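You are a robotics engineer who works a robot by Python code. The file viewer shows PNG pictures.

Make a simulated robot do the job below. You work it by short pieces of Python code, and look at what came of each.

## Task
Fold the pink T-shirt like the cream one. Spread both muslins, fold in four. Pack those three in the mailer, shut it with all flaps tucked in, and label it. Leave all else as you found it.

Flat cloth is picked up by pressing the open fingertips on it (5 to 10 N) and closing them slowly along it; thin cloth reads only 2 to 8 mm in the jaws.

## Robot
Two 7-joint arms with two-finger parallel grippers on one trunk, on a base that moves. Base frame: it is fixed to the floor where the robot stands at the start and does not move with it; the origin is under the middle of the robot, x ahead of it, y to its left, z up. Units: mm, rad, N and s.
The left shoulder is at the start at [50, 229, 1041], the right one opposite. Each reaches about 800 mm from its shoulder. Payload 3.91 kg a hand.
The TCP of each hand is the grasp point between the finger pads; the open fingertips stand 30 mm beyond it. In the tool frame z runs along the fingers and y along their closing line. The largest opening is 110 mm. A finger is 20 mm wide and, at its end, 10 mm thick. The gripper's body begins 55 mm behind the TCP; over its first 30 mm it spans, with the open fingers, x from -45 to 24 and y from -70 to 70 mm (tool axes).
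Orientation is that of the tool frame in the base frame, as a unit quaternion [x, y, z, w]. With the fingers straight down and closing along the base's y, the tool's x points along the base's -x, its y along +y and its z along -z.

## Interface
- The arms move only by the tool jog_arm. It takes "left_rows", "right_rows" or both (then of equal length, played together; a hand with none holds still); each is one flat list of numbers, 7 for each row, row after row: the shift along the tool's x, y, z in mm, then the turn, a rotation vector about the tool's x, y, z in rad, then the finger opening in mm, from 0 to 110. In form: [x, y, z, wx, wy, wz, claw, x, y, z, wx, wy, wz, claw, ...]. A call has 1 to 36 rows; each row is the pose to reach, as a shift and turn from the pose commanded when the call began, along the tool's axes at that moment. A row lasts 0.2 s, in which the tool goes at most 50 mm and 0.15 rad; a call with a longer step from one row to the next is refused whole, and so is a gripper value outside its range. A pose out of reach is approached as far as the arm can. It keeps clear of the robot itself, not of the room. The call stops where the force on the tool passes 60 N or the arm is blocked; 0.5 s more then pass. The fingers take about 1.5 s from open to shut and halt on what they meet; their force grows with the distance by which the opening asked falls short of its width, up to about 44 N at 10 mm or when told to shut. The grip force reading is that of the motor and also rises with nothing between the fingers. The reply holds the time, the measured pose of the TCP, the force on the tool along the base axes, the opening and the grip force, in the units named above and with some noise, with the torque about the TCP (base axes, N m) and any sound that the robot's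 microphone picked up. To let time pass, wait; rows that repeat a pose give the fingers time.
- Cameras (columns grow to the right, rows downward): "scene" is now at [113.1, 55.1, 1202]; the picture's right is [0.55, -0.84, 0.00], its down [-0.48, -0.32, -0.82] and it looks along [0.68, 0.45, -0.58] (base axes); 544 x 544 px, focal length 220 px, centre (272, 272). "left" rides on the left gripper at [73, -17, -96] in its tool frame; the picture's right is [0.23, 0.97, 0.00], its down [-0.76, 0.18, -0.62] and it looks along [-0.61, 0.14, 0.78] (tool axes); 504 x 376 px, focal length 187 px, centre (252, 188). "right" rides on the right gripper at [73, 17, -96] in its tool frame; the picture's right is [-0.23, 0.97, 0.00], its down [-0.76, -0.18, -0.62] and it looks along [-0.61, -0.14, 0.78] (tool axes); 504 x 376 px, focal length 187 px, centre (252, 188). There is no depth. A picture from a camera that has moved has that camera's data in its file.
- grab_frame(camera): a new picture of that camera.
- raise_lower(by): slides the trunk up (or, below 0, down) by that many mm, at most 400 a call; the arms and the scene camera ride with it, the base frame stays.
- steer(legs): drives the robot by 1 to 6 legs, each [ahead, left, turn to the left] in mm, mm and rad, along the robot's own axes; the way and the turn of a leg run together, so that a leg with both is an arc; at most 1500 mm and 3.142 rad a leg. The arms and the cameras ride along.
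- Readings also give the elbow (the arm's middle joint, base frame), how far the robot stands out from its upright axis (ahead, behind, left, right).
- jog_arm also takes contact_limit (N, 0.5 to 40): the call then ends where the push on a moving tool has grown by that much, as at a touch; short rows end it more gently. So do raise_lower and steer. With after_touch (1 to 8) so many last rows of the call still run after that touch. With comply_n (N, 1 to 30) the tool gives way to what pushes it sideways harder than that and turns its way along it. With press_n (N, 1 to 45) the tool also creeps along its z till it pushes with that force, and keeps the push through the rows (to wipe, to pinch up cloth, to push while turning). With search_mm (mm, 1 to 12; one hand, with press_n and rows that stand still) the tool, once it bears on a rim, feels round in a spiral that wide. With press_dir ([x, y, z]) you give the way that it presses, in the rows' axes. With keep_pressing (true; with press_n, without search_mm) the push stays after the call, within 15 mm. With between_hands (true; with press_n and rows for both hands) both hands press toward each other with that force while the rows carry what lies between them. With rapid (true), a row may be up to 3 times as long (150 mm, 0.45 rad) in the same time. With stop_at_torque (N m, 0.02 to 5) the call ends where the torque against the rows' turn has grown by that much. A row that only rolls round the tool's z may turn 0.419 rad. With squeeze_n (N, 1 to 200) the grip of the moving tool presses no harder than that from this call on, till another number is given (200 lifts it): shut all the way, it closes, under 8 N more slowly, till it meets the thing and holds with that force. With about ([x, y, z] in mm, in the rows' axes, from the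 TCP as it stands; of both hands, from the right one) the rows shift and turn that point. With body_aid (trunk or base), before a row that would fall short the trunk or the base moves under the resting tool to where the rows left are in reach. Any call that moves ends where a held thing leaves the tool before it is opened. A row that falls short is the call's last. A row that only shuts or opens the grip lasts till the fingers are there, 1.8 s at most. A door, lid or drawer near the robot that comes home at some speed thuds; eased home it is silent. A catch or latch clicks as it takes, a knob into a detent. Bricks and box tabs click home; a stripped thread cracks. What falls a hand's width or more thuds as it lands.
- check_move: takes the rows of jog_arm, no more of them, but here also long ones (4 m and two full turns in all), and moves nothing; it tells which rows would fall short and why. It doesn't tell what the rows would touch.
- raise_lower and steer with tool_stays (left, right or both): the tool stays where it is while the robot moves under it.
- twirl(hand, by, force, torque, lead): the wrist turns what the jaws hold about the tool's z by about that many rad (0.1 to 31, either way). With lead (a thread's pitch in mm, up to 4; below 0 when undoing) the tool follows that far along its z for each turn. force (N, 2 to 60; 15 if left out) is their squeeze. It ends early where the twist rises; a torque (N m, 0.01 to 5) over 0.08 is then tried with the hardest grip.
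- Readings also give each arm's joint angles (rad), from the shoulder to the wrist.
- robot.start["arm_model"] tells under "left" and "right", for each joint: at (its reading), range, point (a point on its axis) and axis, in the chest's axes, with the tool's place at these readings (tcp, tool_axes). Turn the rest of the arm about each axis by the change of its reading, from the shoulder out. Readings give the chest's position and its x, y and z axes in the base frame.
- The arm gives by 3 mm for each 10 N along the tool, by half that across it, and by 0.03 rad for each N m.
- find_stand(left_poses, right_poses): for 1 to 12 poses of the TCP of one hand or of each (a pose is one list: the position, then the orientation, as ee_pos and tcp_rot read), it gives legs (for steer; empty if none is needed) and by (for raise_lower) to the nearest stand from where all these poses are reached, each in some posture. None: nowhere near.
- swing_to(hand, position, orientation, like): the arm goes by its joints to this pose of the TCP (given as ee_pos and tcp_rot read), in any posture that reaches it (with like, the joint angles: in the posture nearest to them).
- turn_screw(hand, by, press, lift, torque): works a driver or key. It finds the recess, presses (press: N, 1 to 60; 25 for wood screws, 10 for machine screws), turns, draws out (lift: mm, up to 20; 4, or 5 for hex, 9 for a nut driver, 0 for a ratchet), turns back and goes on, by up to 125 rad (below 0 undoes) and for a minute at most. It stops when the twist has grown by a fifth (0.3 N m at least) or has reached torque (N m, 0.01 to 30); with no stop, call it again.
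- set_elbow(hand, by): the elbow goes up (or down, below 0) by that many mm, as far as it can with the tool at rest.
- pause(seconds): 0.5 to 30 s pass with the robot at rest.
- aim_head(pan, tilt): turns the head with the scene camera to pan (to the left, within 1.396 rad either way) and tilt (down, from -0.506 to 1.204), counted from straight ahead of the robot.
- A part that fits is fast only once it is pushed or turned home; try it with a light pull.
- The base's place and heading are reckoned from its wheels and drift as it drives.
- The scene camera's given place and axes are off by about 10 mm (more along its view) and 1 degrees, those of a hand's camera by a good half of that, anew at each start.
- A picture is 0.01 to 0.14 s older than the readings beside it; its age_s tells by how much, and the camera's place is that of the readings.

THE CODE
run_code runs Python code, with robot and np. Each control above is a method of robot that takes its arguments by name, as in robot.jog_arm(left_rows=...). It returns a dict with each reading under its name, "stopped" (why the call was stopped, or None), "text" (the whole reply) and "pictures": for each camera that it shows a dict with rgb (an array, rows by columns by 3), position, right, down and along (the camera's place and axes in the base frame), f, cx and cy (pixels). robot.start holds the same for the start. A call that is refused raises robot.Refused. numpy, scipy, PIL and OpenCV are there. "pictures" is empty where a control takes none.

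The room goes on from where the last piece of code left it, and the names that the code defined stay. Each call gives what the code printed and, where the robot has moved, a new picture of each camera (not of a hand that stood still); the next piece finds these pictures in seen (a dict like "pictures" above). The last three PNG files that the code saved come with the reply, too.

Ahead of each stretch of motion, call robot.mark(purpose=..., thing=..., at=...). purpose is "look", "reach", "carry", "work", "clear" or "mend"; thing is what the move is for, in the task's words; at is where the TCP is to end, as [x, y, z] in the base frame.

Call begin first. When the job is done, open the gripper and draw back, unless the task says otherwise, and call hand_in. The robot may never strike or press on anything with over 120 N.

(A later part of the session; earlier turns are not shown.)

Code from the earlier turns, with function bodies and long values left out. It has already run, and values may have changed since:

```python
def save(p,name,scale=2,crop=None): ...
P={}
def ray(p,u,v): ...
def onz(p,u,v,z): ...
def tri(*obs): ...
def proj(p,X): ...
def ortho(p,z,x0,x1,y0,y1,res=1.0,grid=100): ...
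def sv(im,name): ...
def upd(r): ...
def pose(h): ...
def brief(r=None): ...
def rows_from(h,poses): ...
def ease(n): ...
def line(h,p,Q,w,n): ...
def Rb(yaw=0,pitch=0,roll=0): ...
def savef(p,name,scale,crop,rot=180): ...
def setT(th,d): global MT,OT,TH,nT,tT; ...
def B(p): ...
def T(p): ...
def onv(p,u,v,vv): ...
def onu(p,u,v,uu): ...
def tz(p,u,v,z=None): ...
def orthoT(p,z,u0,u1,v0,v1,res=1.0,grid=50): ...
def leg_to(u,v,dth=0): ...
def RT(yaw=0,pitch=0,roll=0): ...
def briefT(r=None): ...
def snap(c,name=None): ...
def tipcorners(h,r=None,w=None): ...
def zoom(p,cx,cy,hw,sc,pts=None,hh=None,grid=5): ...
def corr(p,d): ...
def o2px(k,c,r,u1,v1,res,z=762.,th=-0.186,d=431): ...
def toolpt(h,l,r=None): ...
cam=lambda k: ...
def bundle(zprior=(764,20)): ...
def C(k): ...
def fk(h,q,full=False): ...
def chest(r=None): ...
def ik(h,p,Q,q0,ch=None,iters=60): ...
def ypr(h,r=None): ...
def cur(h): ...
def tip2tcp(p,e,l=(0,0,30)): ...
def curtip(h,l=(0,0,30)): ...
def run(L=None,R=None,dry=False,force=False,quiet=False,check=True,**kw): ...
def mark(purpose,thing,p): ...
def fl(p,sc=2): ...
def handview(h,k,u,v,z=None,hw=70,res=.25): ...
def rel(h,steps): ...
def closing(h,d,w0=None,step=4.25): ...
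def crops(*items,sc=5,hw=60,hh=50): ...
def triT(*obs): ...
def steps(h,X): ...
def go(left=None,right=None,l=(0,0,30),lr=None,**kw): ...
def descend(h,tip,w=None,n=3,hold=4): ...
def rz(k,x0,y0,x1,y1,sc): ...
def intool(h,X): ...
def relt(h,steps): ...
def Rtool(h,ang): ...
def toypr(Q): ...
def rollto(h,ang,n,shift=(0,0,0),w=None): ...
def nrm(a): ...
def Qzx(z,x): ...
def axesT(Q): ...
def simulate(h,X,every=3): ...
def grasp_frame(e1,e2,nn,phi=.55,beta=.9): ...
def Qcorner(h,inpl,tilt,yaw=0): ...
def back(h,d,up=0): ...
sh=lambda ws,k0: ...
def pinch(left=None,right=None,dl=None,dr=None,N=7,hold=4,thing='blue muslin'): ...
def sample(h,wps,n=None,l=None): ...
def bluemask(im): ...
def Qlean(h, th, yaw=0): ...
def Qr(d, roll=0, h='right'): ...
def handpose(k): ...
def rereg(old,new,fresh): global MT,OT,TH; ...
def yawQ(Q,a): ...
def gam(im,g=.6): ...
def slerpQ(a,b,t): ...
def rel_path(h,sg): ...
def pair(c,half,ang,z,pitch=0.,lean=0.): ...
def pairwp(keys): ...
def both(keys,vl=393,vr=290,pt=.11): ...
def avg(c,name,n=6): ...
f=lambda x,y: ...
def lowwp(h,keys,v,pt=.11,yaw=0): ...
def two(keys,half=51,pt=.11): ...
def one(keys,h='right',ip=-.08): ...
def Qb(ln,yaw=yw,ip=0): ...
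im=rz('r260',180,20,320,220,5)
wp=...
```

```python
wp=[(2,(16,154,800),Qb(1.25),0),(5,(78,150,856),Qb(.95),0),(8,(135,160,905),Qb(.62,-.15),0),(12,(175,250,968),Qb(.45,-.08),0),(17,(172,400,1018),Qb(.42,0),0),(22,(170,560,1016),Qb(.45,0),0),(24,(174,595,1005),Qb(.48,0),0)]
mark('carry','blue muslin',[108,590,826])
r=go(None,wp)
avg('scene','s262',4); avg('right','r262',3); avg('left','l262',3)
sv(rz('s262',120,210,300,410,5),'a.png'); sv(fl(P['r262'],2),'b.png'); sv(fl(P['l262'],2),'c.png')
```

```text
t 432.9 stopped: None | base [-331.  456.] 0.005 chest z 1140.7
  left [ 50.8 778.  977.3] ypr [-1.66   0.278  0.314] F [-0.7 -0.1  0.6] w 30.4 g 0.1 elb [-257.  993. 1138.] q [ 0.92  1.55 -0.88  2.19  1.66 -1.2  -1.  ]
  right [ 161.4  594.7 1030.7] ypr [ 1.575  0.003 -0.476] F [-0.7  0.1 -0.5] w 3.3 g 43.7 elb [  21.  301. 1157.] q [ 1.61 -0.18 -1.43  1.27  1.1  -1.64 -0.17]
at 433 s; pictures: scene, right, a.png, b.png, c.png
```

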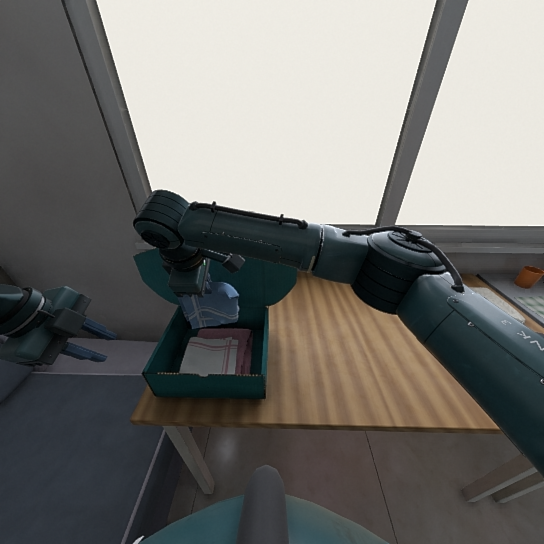

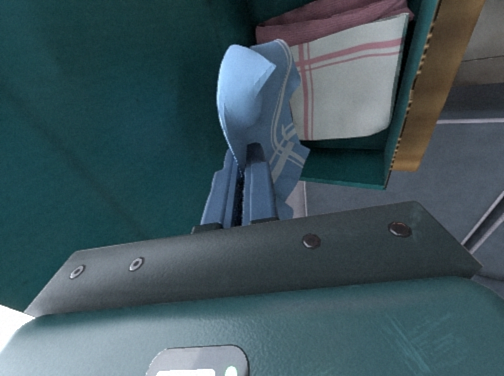

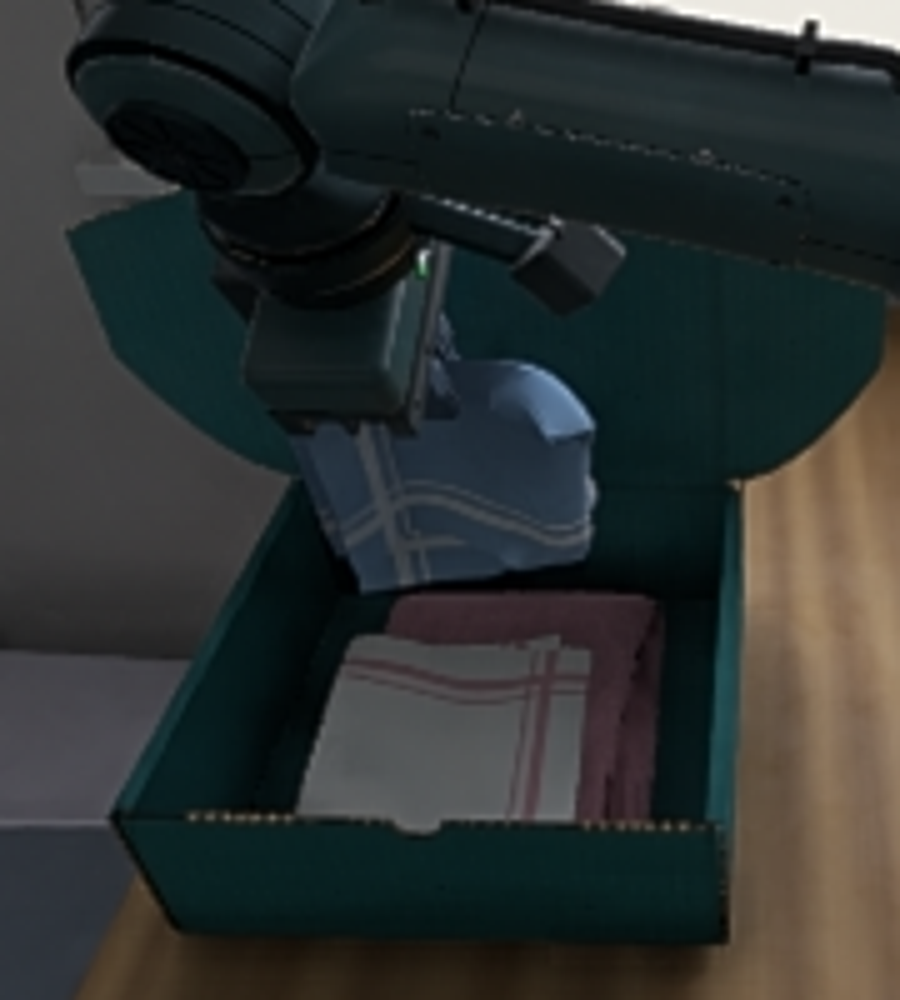

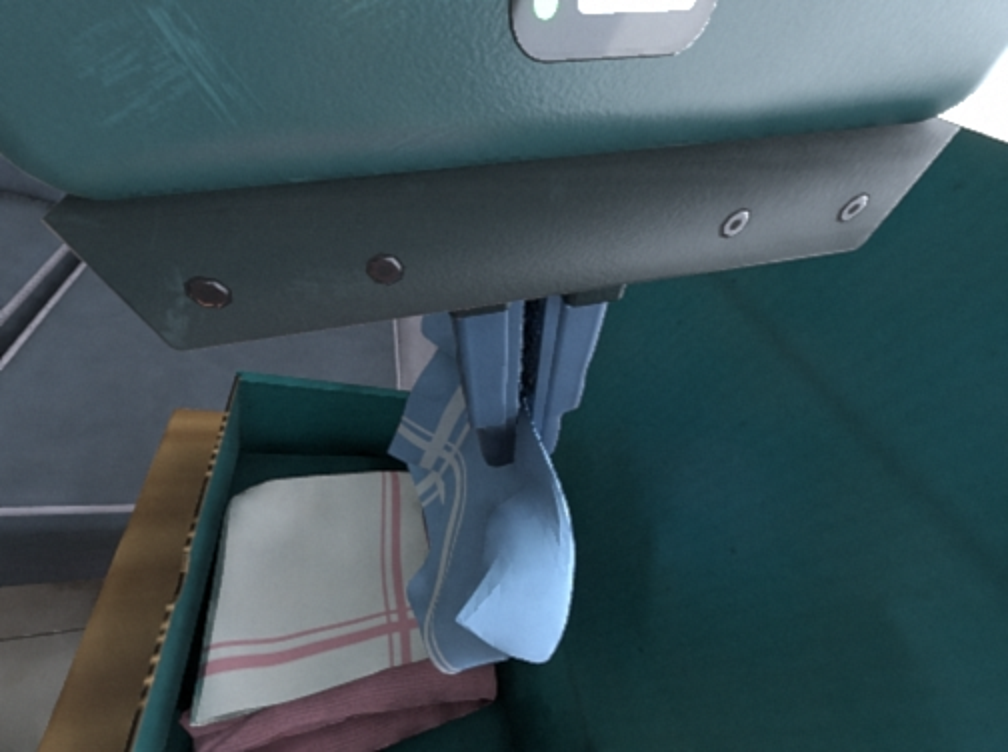

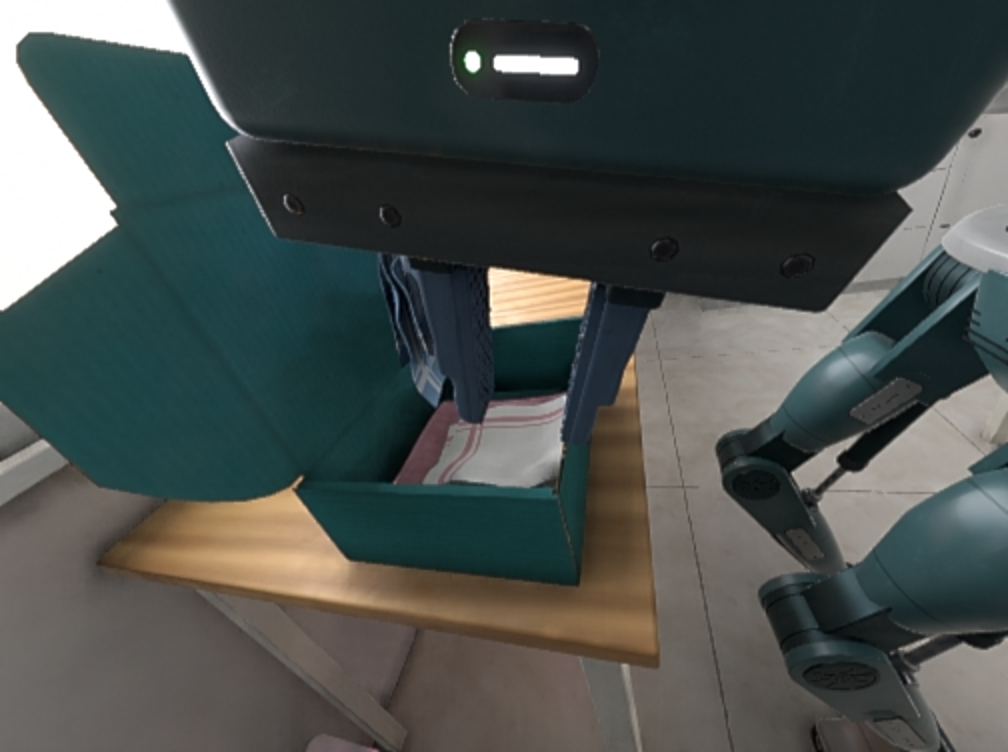

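```python
print(triT(('s262',192,328),('r262',310,147.5)))
print(triT(('s262',192,328),('r262',310,147.5),('l262',504-437/2,376-406/2)))
print('O corner',triT(('s262',120+550/5,210+442/5),('r262',504-457/2,376-622/2)))
print('right low',triT(('s262',120+585/5,210+555/5),('r262',504-445/2,376-672/2)))
for nm,a in (('white far right',(('s262',120+590/5,210+648/5),('r262',504-428/2,376-658/2))),('white far left',(('s262',120+355/5,210+636/5),('r262',504-408/2,376-472/2)))):
    print(nm,triT(*a))
sv(gam(rz('r262',200,20,330,230,5),.7),'a.png'); sv(gam(rz('s262',165,270,255,340,10),.6),'b.png')
```

```text
(array([158.4, 648.9, 893.4]), [0.5, 0.5])
(array([169. , 658.9, 876.1]), [4.3, 5.8, 3.1])
O corner (array([ 144.7,  542.2, 1001.6]), [0.3, 0.3])
right low (array([177.9, 539.2, 898.8]), [2.5, 2.5])
white far right (array([208.4, 552. , 788.3]), [1.1, 1.1])
white far left (array([196. , 680.3, 813. ]), [0.0, 0.0])
at 433 s; pictures: a.png, b.png
```

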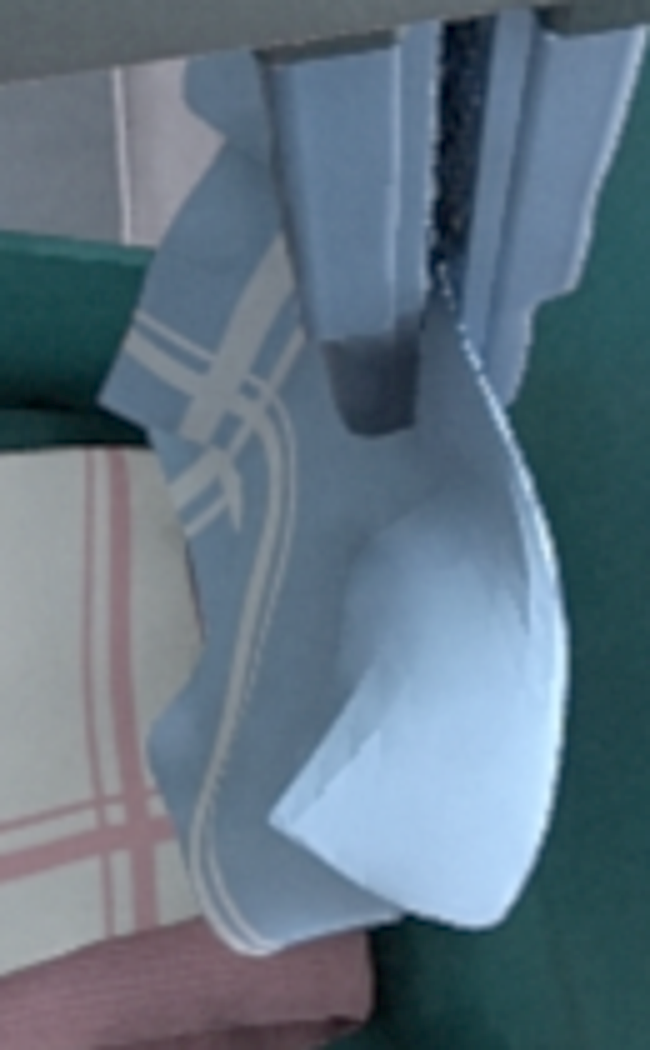

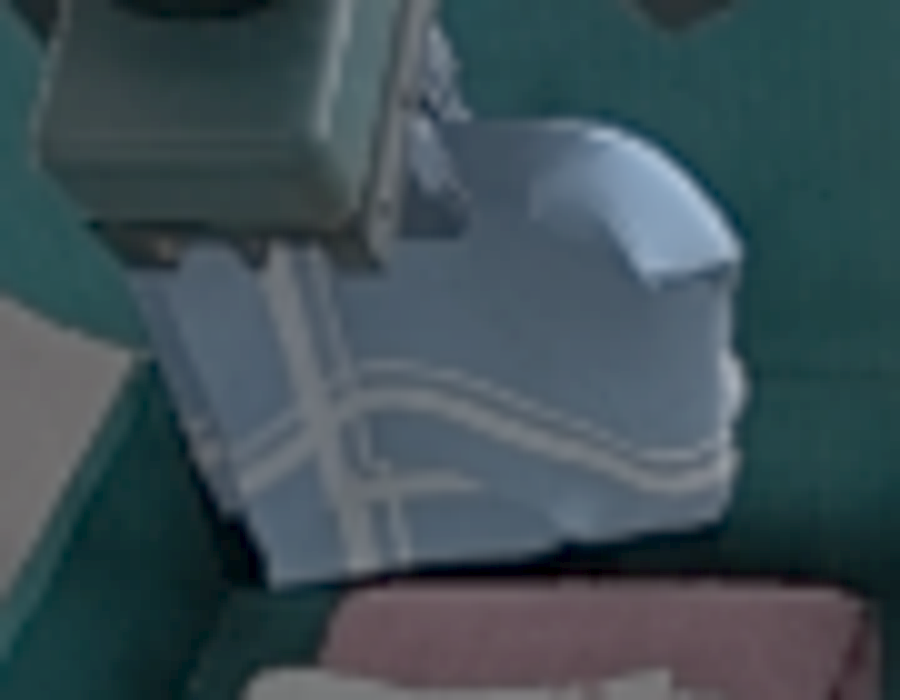

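```python
def Qk(ln,ip=0): return Qcorner('right',ip,ln,0)
wp=[(3,(220,602,965),Qk(.55),0),(6,(240,604,915),Qk(.58),0),(8,(232,603,897),Qk(.56),0),(11,(200,599,870),Qk(.5),0),(14,(168,595,838),Qk(.42),0),(17,(146,593,812),Qk(.3,-.02),0)]
r=go(None,wp)
avg('scene','s263',4); avg('right','r263',3); avg('left','l263',3)
sv(gam(rz('s263',120,280,300,410,5),.7),'a.png'); sv(gam(fl(P['r263'],2),.8),'b.png'); sv(gam(rz('l263',190,100,350,260,5),.7),'c.png')
```

```text
t 437.3 stopped: None | base [-331.  456.] 0.005 chest z 1141.2
  left [ 50.8 778.  977.4] ypr [-1.66   0.278  0.314] F [-0.9 -0.2  0.5] w 30.4 g 0.1 elb [-257.  993. 1138.] q [ 0.92  1.55 -0.88  2.19  1.66 -1.2  -1.  ]
  right [137.2 593.6 840.8] ypr [ 1.56  -0.023 -0.301] F [-0.6 -0.2 -0.7] w 3.3 g 43.6 elb [   8.  309. 1059.] q [ 1.3  -0.21 -1.63  1.16  1.02 -1.44 -0.14]
at 438 s; pictures: scene, right, a.png, b.png, c.png
```

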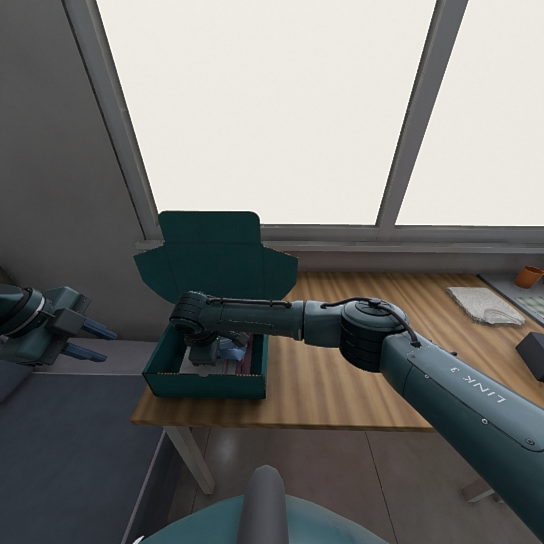

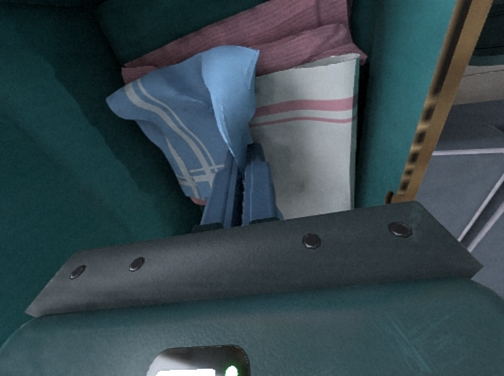

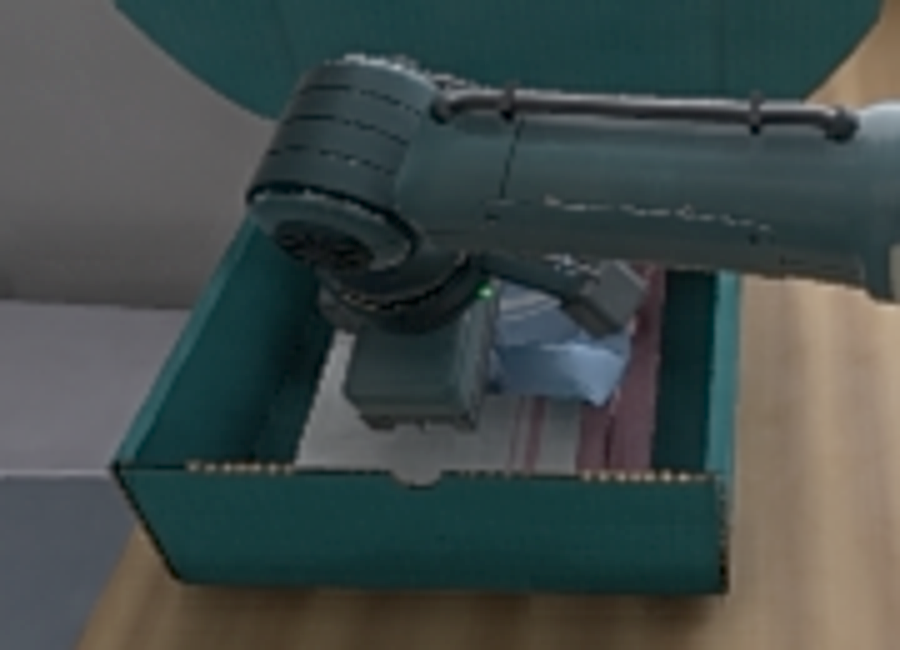

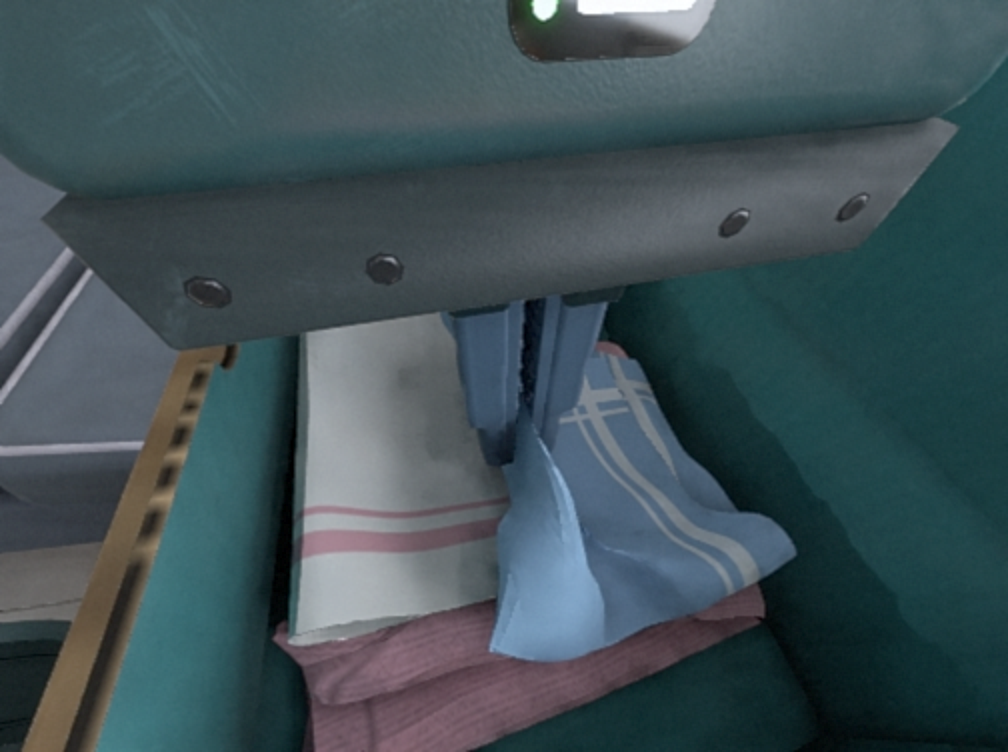

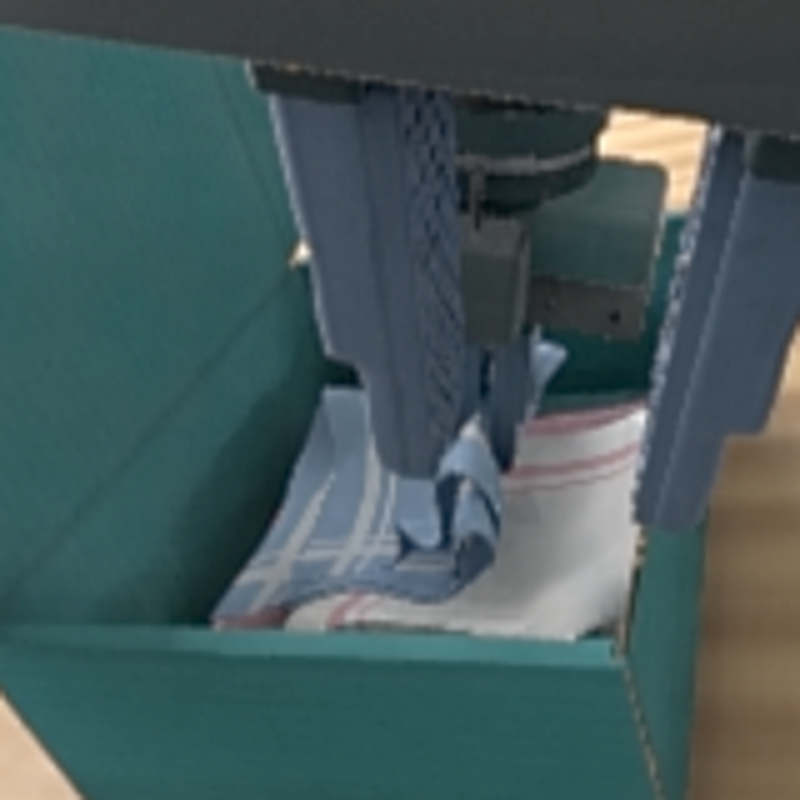

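```python
wp=[(2,(134,593,809),Qk(.36,-.02),0),(4,(124,593,808),Qk(.42,-.02),0)]
r=go(None,wp)
avg('right','r264',3); avg('left','l264',3)
sv(gam(fl(P['r264'],2),.8),'b.png'); sv(gam(rz('l264',190,100,350,260,5),.7),'c.png')
```

```text
t 438.9 stopped: None | base [-331.  456.] 0.005 chest z 1141.1
  left [ 50.7 778.1 977.3] ypr [-1.66   0.278  0.314] F [-1.  -0.1  0.6] w 30.4 g 0.0 elb [-257.  993. 1138.] q [ 0.92  1.55 -0.88  2.19  1.66 -1.2  -1.  ]
  right [112.  593.2 835.5] ypr [ 1.562 -0.015 -0.425] F [-0.1  0.6 -0.4] w 3.3 g 44.4 elb [   9.  300. 1055.] q [ 1.29 -0.18 -1.7   1.34  0.89 -1.46  0.04]
at 439 s; pictures: scene, right, b.png, c.png
```

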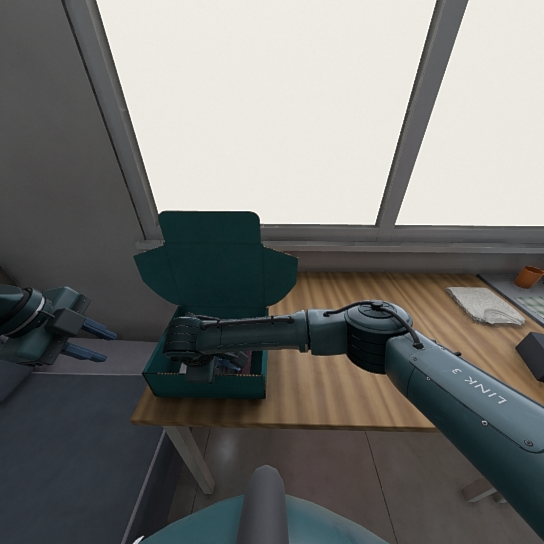

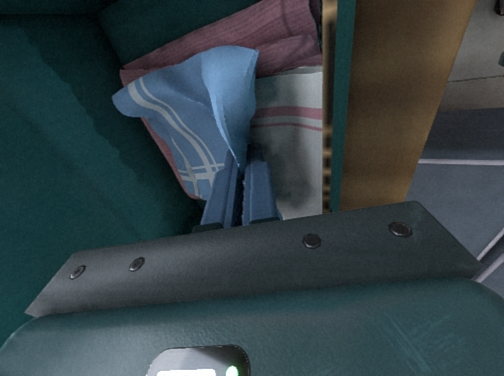

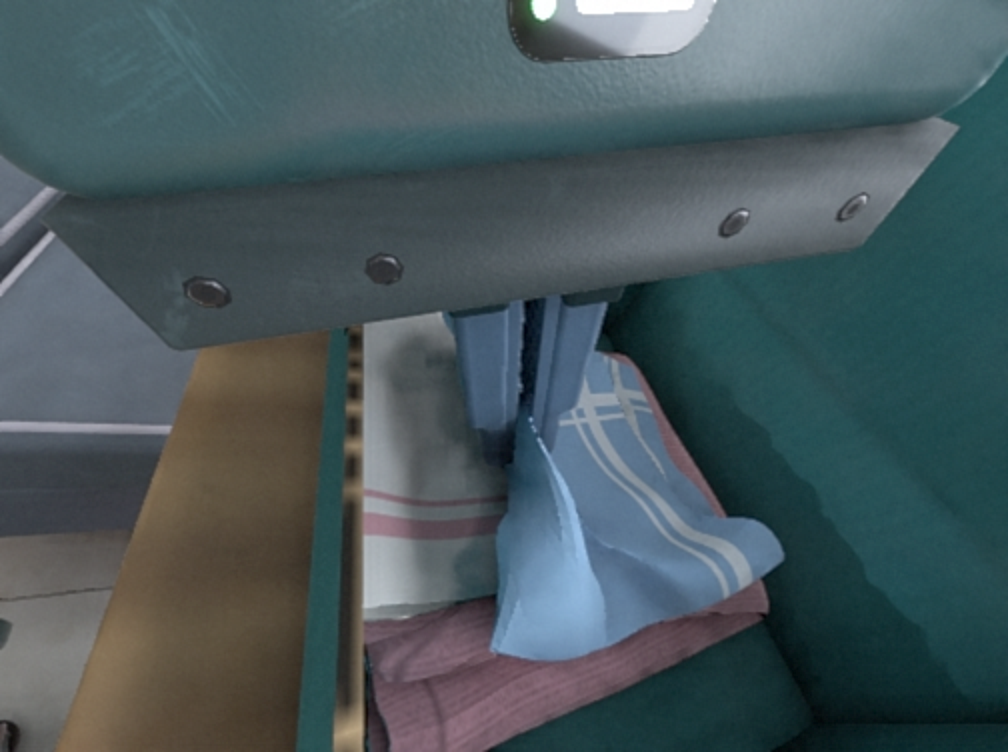

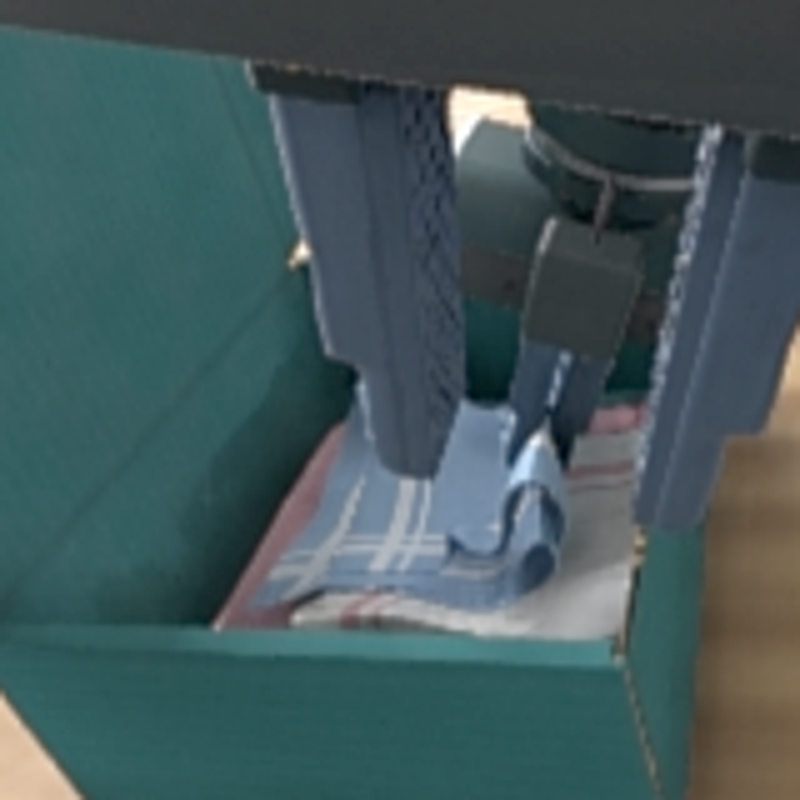

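```python
mark('clear','blue muslin',[88,580,970])
wp=[(2,(122,593,808),Qk(.38,-.02),14),(3,(118,593,809),Qk(.33,-.02),14),(5,(107,594,815),Qk(.18,-.02),14),(7,(98,595,830),Qk(.07,-.02),14),(10,(96,596,885),Qk(.1,-.02),14),(13,(95,580,940),Qk(.22,-.02),14)]
r=go(None,wp)
avg('scene','s265',4); avg('right','r265',3); avg('left','l265',3)
sv(gam(rz('s265',120,280,300,410,5),.7),'a.png'); sv(gam(fl(P['r265'],2),.8),'b.png'); sv(gam(rz('l265',190,100,350,260,5),.7),'c.png')
```

```text
t 442.0 stopped: None | base [-331.  456.] 0.005 chest z 1140.4
  left [ 50.7 778.1 977.3] ypr [-1.66   0.278  0.314] F [-1.  -0.2  0.4] w 30.4 g 0.1 elb [-257.  993. 1137.] q [ 0.92  1.55 -0.88  2.19  1.66 -1.2  -1.  ]
  right [ 88.9 580.6 970. ] ypr [ 1.564 -0.022 -0.216] F [-0.6  0.2 -0.2] w 13.3 g 0.0 elb [  23.  289. 1114.] q [ 1.48 -0.14 -1.42  1.43  1.23 -1.73 -0.05]
at 442 s; pictures: scene, right, a.png, b.png, c.png
```

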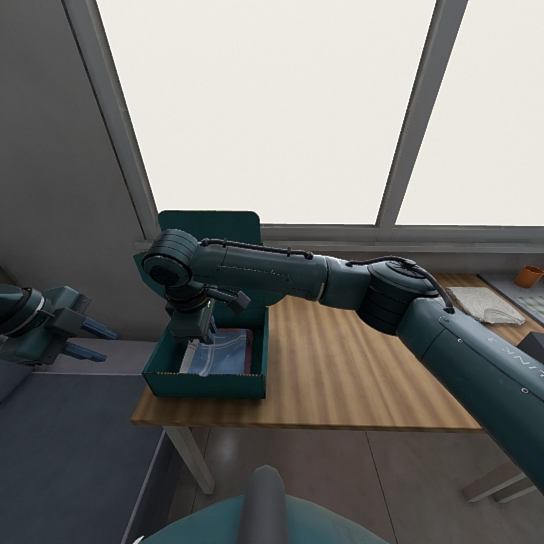

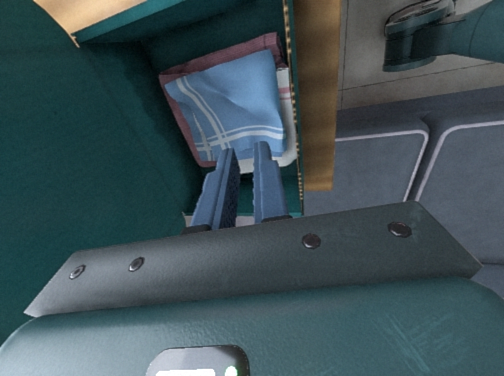

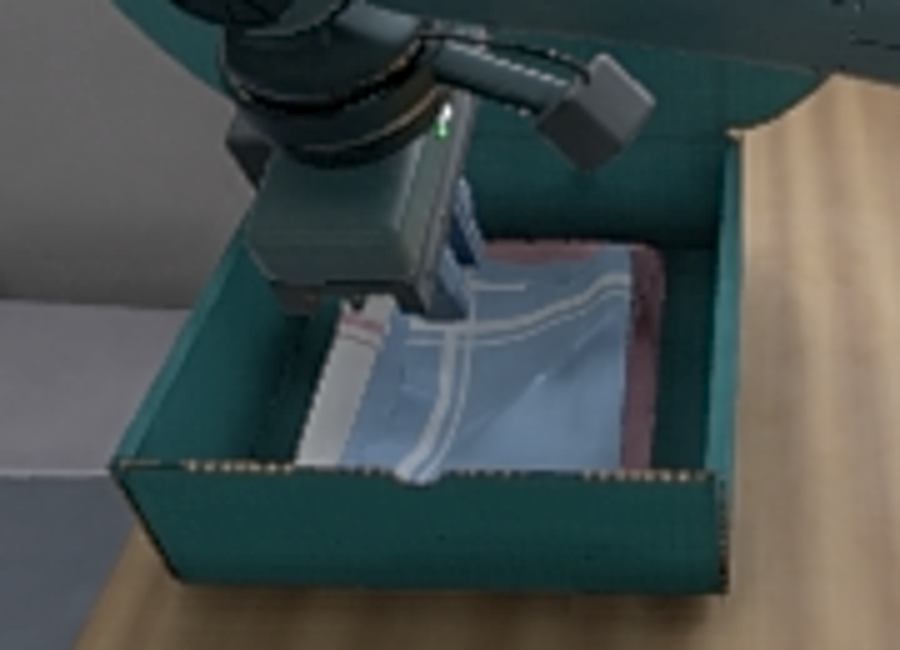

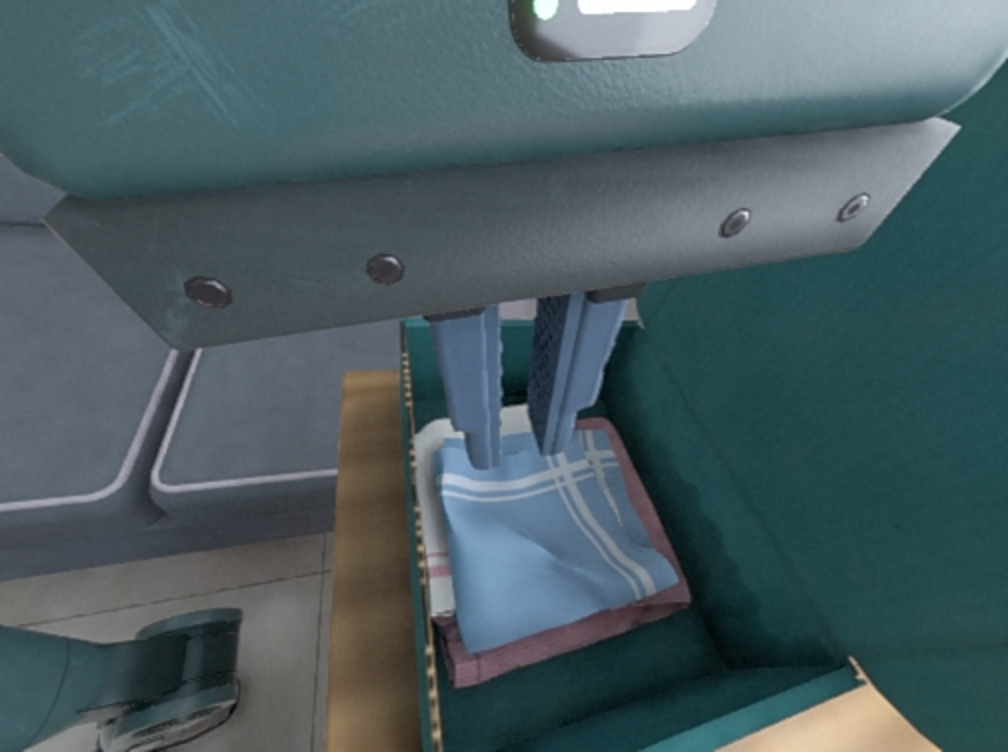

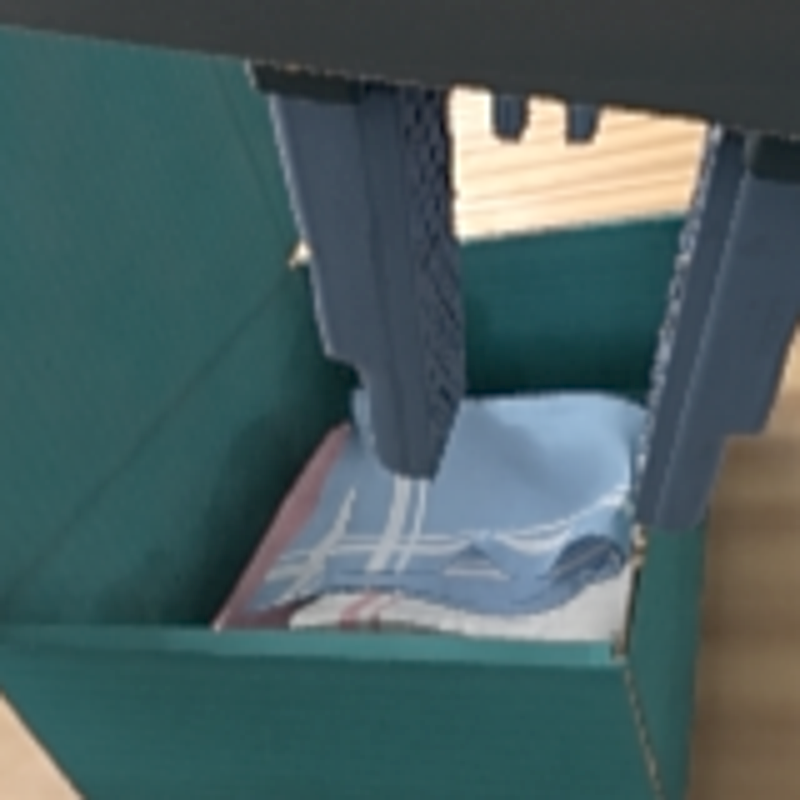

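```python
sv(gam(orthoT(P['r265'],792,40,300,460,740,.35,20),.75),'a.png')
sv(gam(rz('s260',125,200,310,410,5),.5),'b.png')
avg('left','l266',6)
sv(gam(fl(P['l266'],2),.7),'c.png')
```

```text
at 442 s; pictures: a.png, b.png, c.png
```

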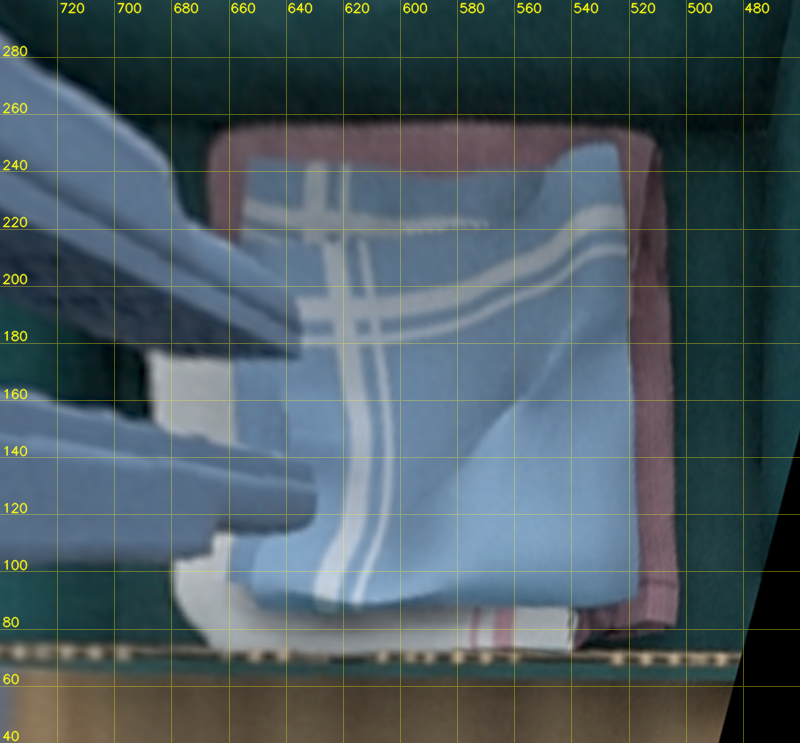

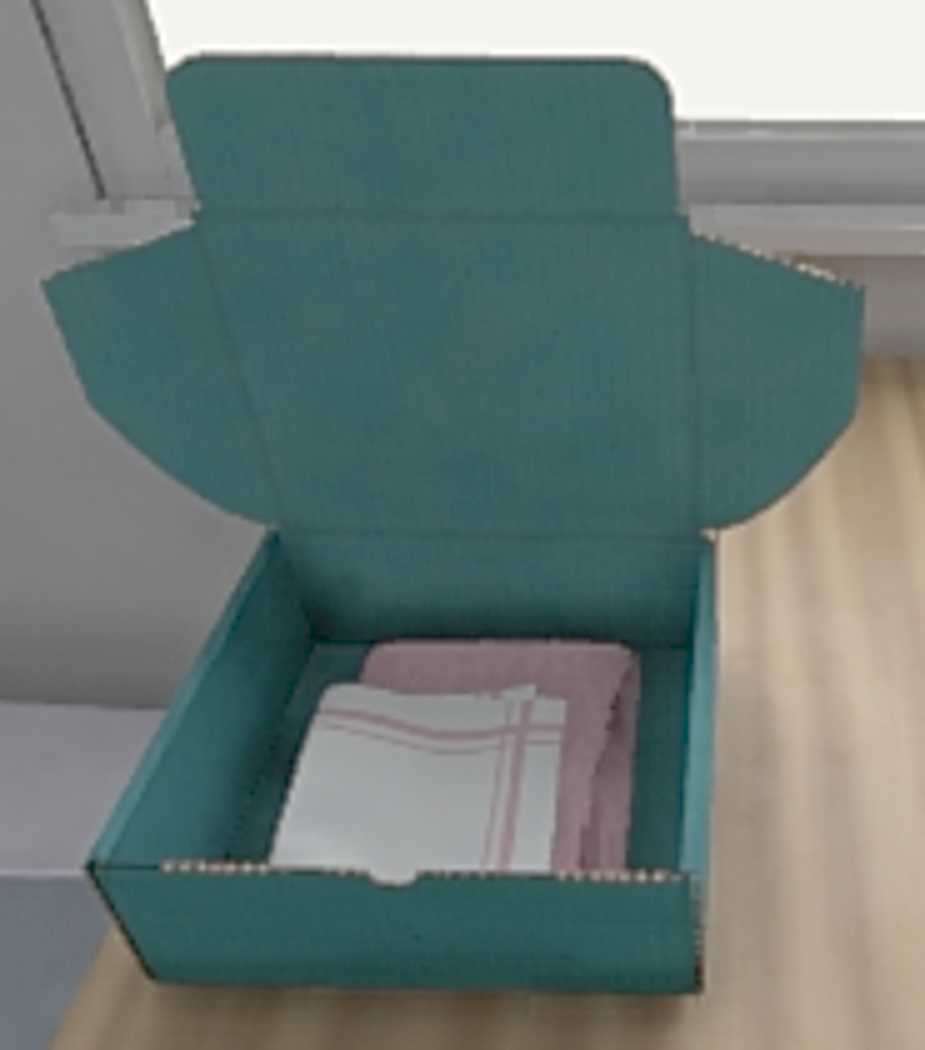

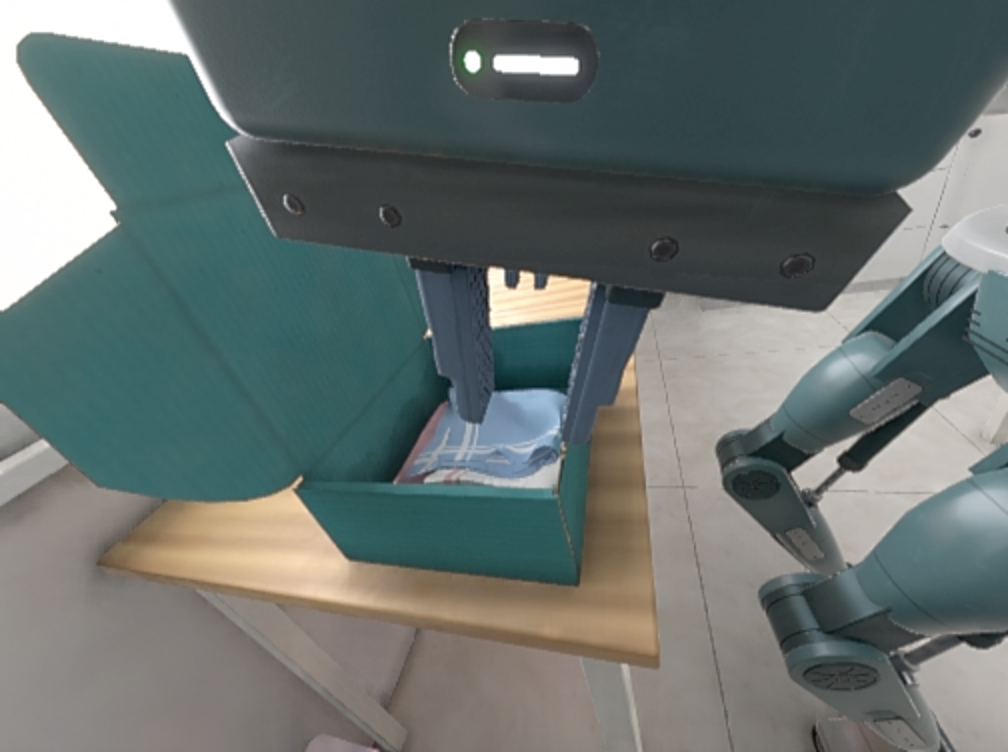

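```python
def fx(x,y,sc=2): return (504-x/sc,376-y/sc)
print('L lower corner',triT(('s260',142.2,280.4),('l266',*fx(97,486))))
print('L crease top',triT(('s260',164,244.8),('l266',*fx(120,221))))
print('L lid top',triT(('s260',163.8,242.2),('l266',*fx(110,212))))
print('L hinge',triT(('s260',179.4,306),('l266',*fx(300,482))))
print('R hinge',triT(('s260',268,307),('l266',*fx(427,335)),('r265',*fx(853,660))))
print('L front top',triT(('s260',142.6,372.8),('l266',*fx(558,491))))
print('L front bottom',triT(('s260',156,396),('l266',*fx(580,584))))
for h in('left','right'):
    print(h,[ (np.round(j['range'],2).tolist()) for j in robot.start['arm_model'][h]['joints']] if 'joints' in robot.start['arm_model'][h] else robot.start['arm_model'][h])
ks=[k for k in P if k[0] in 'lr' and k[1:].isdigit() and int(k[1:])>=225]
for k in ks:
    c=C(k) if callable(C) else None
    print(k,T(P[k]['position']).round(),(np.array(P[k]['along'])@MT).round(2))
```

```text
L lower corner (array([276.3, 810.3, 948.8]), [1.0, 1.0])
L crease top (array([ 277. ,  720.1, 1057.9]), [0.8, 0.8])
L lid top (array([ 279.8,  720. , 1063.4]), [1.1, 1.1])
L hinge (array([272.4, 728.8, 858.5]), [0.3, 0.3])
R hinge (array([273.9, 471.7, 855.8]), [4.8, 1.9, 6.0])
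L front top (array([ 63.3, 733.9, 860.3]), [1.0, 1.0])
L front bottom (array([ 63.2, 735.3, 759.8]), [0.4, 0.4])
left {'at': [2.33211, 1.48126, -2.08584, 1.83015, 1.70449, -1.79385, 0.34889], 'range': [[-1.15192, 2.96706], [-0.40143, 2.56563], [-2.56563, 2.56563], [0.03491, 2.51327], [-2.86234, 2.86234], [-2.00713, 2.00713], [-3.00197, 3.00197]], 'point': [[50.0, 164.6, 0.0], [50.0, 229.0, 0.0], [56.0, 321.6, 5.7], [89.4, 536.2, 24.0], [183.8, 523.3, 47.3], [371.2, 455.8, 91.6], [370.8, 455.5, 36.6]], 'axis': [[0.0, -1.0, 0.0], [-0.6898, 0.0, 0.724], [-0.0648, -0.996, -0.0617], [0.2451, 0.0441, -0.9685], [-0.9184, 0.3307, -0.2174], [-0.3406, -0.9402, 0.0086], [0.0066, 0.0067, 1.0]], 'slides': [False, False, False, False, False, False, False], 'tcp': [369.9, 454.6, -98.4], 'tool_axes': [[-1.0, -0.0013, 0.0066], [-0.0014, 1.0, -0.0067], [-0.0066, -0.0067, -1.0]]}
right {'at': [1.77779, 0.08779, -1.37933, 1.92597, 1.83766, -1.68983, 1.87204], 'range': [[-1.15192, 2.96706], [-0.40143, 2.56563], [-2.56563, 2.56563], [0.03491, 2.51327], [-2.86234, 2.86234], [-2.00713, 2.00713], [-3.00197, 3.00197]], 'point': [[50.0, -164.6, 0.0], [50.0, -229.0, 0.0], [140.7, -237.2, 19.0], [353.1, -236.6, 67.5], [343.2, -140.5, 84.3], [282.7, 52.7, 108.8], [282.7, 52.8, 53.8]], 'axis': [[0.0, -1.0, 0.0], [0.2055, 0.0, -0.9787], [0.9749, -0.0877, 0.2047], [-0.2181, -0.1896, 0.9573], [-0.2967, 0.9474, 0.1201], [0.9543, 0.2987, 0.0011], [0.0007, 0.0016, -1.0]], 'slides': [False, False, False, False, False, False, False], 'tcp': [282.8, 53.0, -81.2], 'tool_axes': [[-1.0, -0.0021, -0.0007], [-0.0021, 1.0, 0.0016], [0.0007, 0.0016, -1.0]]}
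l225 [266. 251. 885.] [ 0.13 -0.62 -0.77]
r225 [ 247. -134.  883.] [ 0.16  0.62 -0.77]
l226 [347. 142. 990.] [-0.09 -0.78 -0.62]
r226 [  75. -134.  991.] [ 0.78  0.1  -0.62]
l227 [244. 244. 869.] [-0.06 -0.82 -0.57]
r227 [-29. -30. 868.] [ 0.82  0.06 -0.57]
l228 [ 86. 105. 928.] [ 0.59 -0.39 -0.7 ]
r228 [288. -98. 929.] [-0.39  0.6  -0.7 ]
l229 [101.  97. 879.] [ 0.59 -0.4  -0.71]
r229 [288. -96. 877.] [-0.38  0.59 -0.71]
l230 [ 90.  85. 990.] [ 0.31 -0.68 -0.66]
r230 [  91. -184.  989.] [ 0.31  0.69 -0.65]
l231 [-70.  85. 867.] [ 0.46 -0.69 -0.56]
r231 [ -71. -182.  868.] [ 0.46  0.69 -0.56]
l232 [-37.  91. 944.] [ 0.24 -0.7  -0.68]
r232 [ -37. -188.  944.] [ 0.24  0.69 -0.68]
l233 [-172.  459.  943.] [ 0.24 -0.7  -0.68]
r233 [-173.  180.  943.] [ 0.25  0.69 -0.68]
l234 [-56. 479. 824.] [ 0.54 -0.69 -0.48]
r234 [-51. 204. 821.] [ 0.54  0.69 -0.48]
l235 [-114.  479.  816.] [ 0.55 -0.69 -0.48]
r235 [-112.  205.  817.] [ 0.54  0.69 -0.47]
l236 [-118.  477.  792.] [ 0.71 -0.69 -0.11]
r236 [-120.  205.  791.] [ 0.72  0.69 -0.11]
l237 [-118.  477.  792.] [ 0.71 -0.69 -0.11]
r237 [-120.  205.  791.] [ 0.72  0.69 -0.11]
l238 [-135.  478.  746.] [ 0.72 -0.69  0.05]
r238 [-132.  205.  766.] [0.72 0.69 0.03]
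l239 [-136.  479.  774.] [ 0.73 -0.69  0.06]
r239 [-132.  205.  766.] [0.72 0.69 0.03]
l240 [-49. 478. 950.] [ 0.63 -0.68 -0.36]
r240 [-50. 204. 949.] [ 0.63  0.69 -0.36]
l241 [  87.  740. 1119.] [ 0.58 -0.69 -0.43]
r241 [  87.  466. 1118.] [ 0.59  0.69 -0.42]
l242 [ 99. 742. 908.] [ 0.19 -0.69 -0.7 ]
r242 [ 97. 469. 908.] [ 0.19  0.69 -0.7 ]
l243 [  76.  743. 1016.] [ 0.18 -0.69 -0.7 ]
r243 [  79.  467. 1016.] [ 0.17  0.69 -0.7 ]
l244 [  76.  743. 1016.] [ 0.18 -0.69 -0.7 ]
r244 [  79.  467. 1016.] [ 0.17  0.69 -0.7 ]
l245 [144. 673. 896.] [ 0.14 -0.61 -0.78]
r245 [-196.  -92.  781.] [ 0.86  0.51 -0.03]
l246 [164. 672. 896.] [ 0.13 -0.61 -0.78]
l247 [  13.  875. 1040.] [ 0.31 -0.81 -0.51]
r247 [-137. -101.  780.] [ 0.86  0.51 -0.03]
l248 [  13.  875. 1040.] [ 0.31 -0.81 -0.51]
r248 [ 124.  535. 1072.] [ 0.58  0.54 -0.6 ]
l249 [  14.  875. 1040.] [ 0.31 -0.81 -0.51]
r249 [ 124.  535. 1072.] [ 0.58  0.54 -0.6 ]
l250 [  13.  875. 1040.] [ 0.31 -0.81 -0.51]
r250 [ 95. 550. 922.] [ 0.21  0.57 -0.79]
r260 [-208.  118.  784.] [ 0.88  0.47 -0.04]
r261 [-137.  105.  780.] [ 0.88  0.47 -0.03]
r262 [ 102.  522. 1108.] [ 0.48  0.61 -0.63]
l262 [  13.  875. 1040.] [ 0.31 -0.81 -0.51]
r263 [ 92. 523. 929.] [ 0.37  0.59 -0.72]
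l263 [  14.  875. 1040.] [ 0.31 -0.81 -0.51]
r264 [ 56. 522. 917.] [ 0.46  0.59 -0.66]
l264 [  13.  875. 1040.] [ 0.31 -0.81 -0.51]
r265 [  51.  510. 1061.] [ 0.31  0.59 -0.75]
l265 [  13.  875. 1040.] [ 0.31 -0.81 -0.51]
l266 [  13.  875. 1040.] [ 0.31 -0.81 -0.51]
at 442 s; pictures: none, as the robot has not moved
```

```python
sv(gam(fl(P['l241'],2),.6),'a.png'); sv(gam(fl(P['r241'],2),.6),'b.png'); sv(gam(np.vstack([fl(P['r240'],2)[:, :],fl(P['l240'],2)]),.6),'c.png')
```

```text
at 442 s; pictures: a.png, b.png, c.png
```

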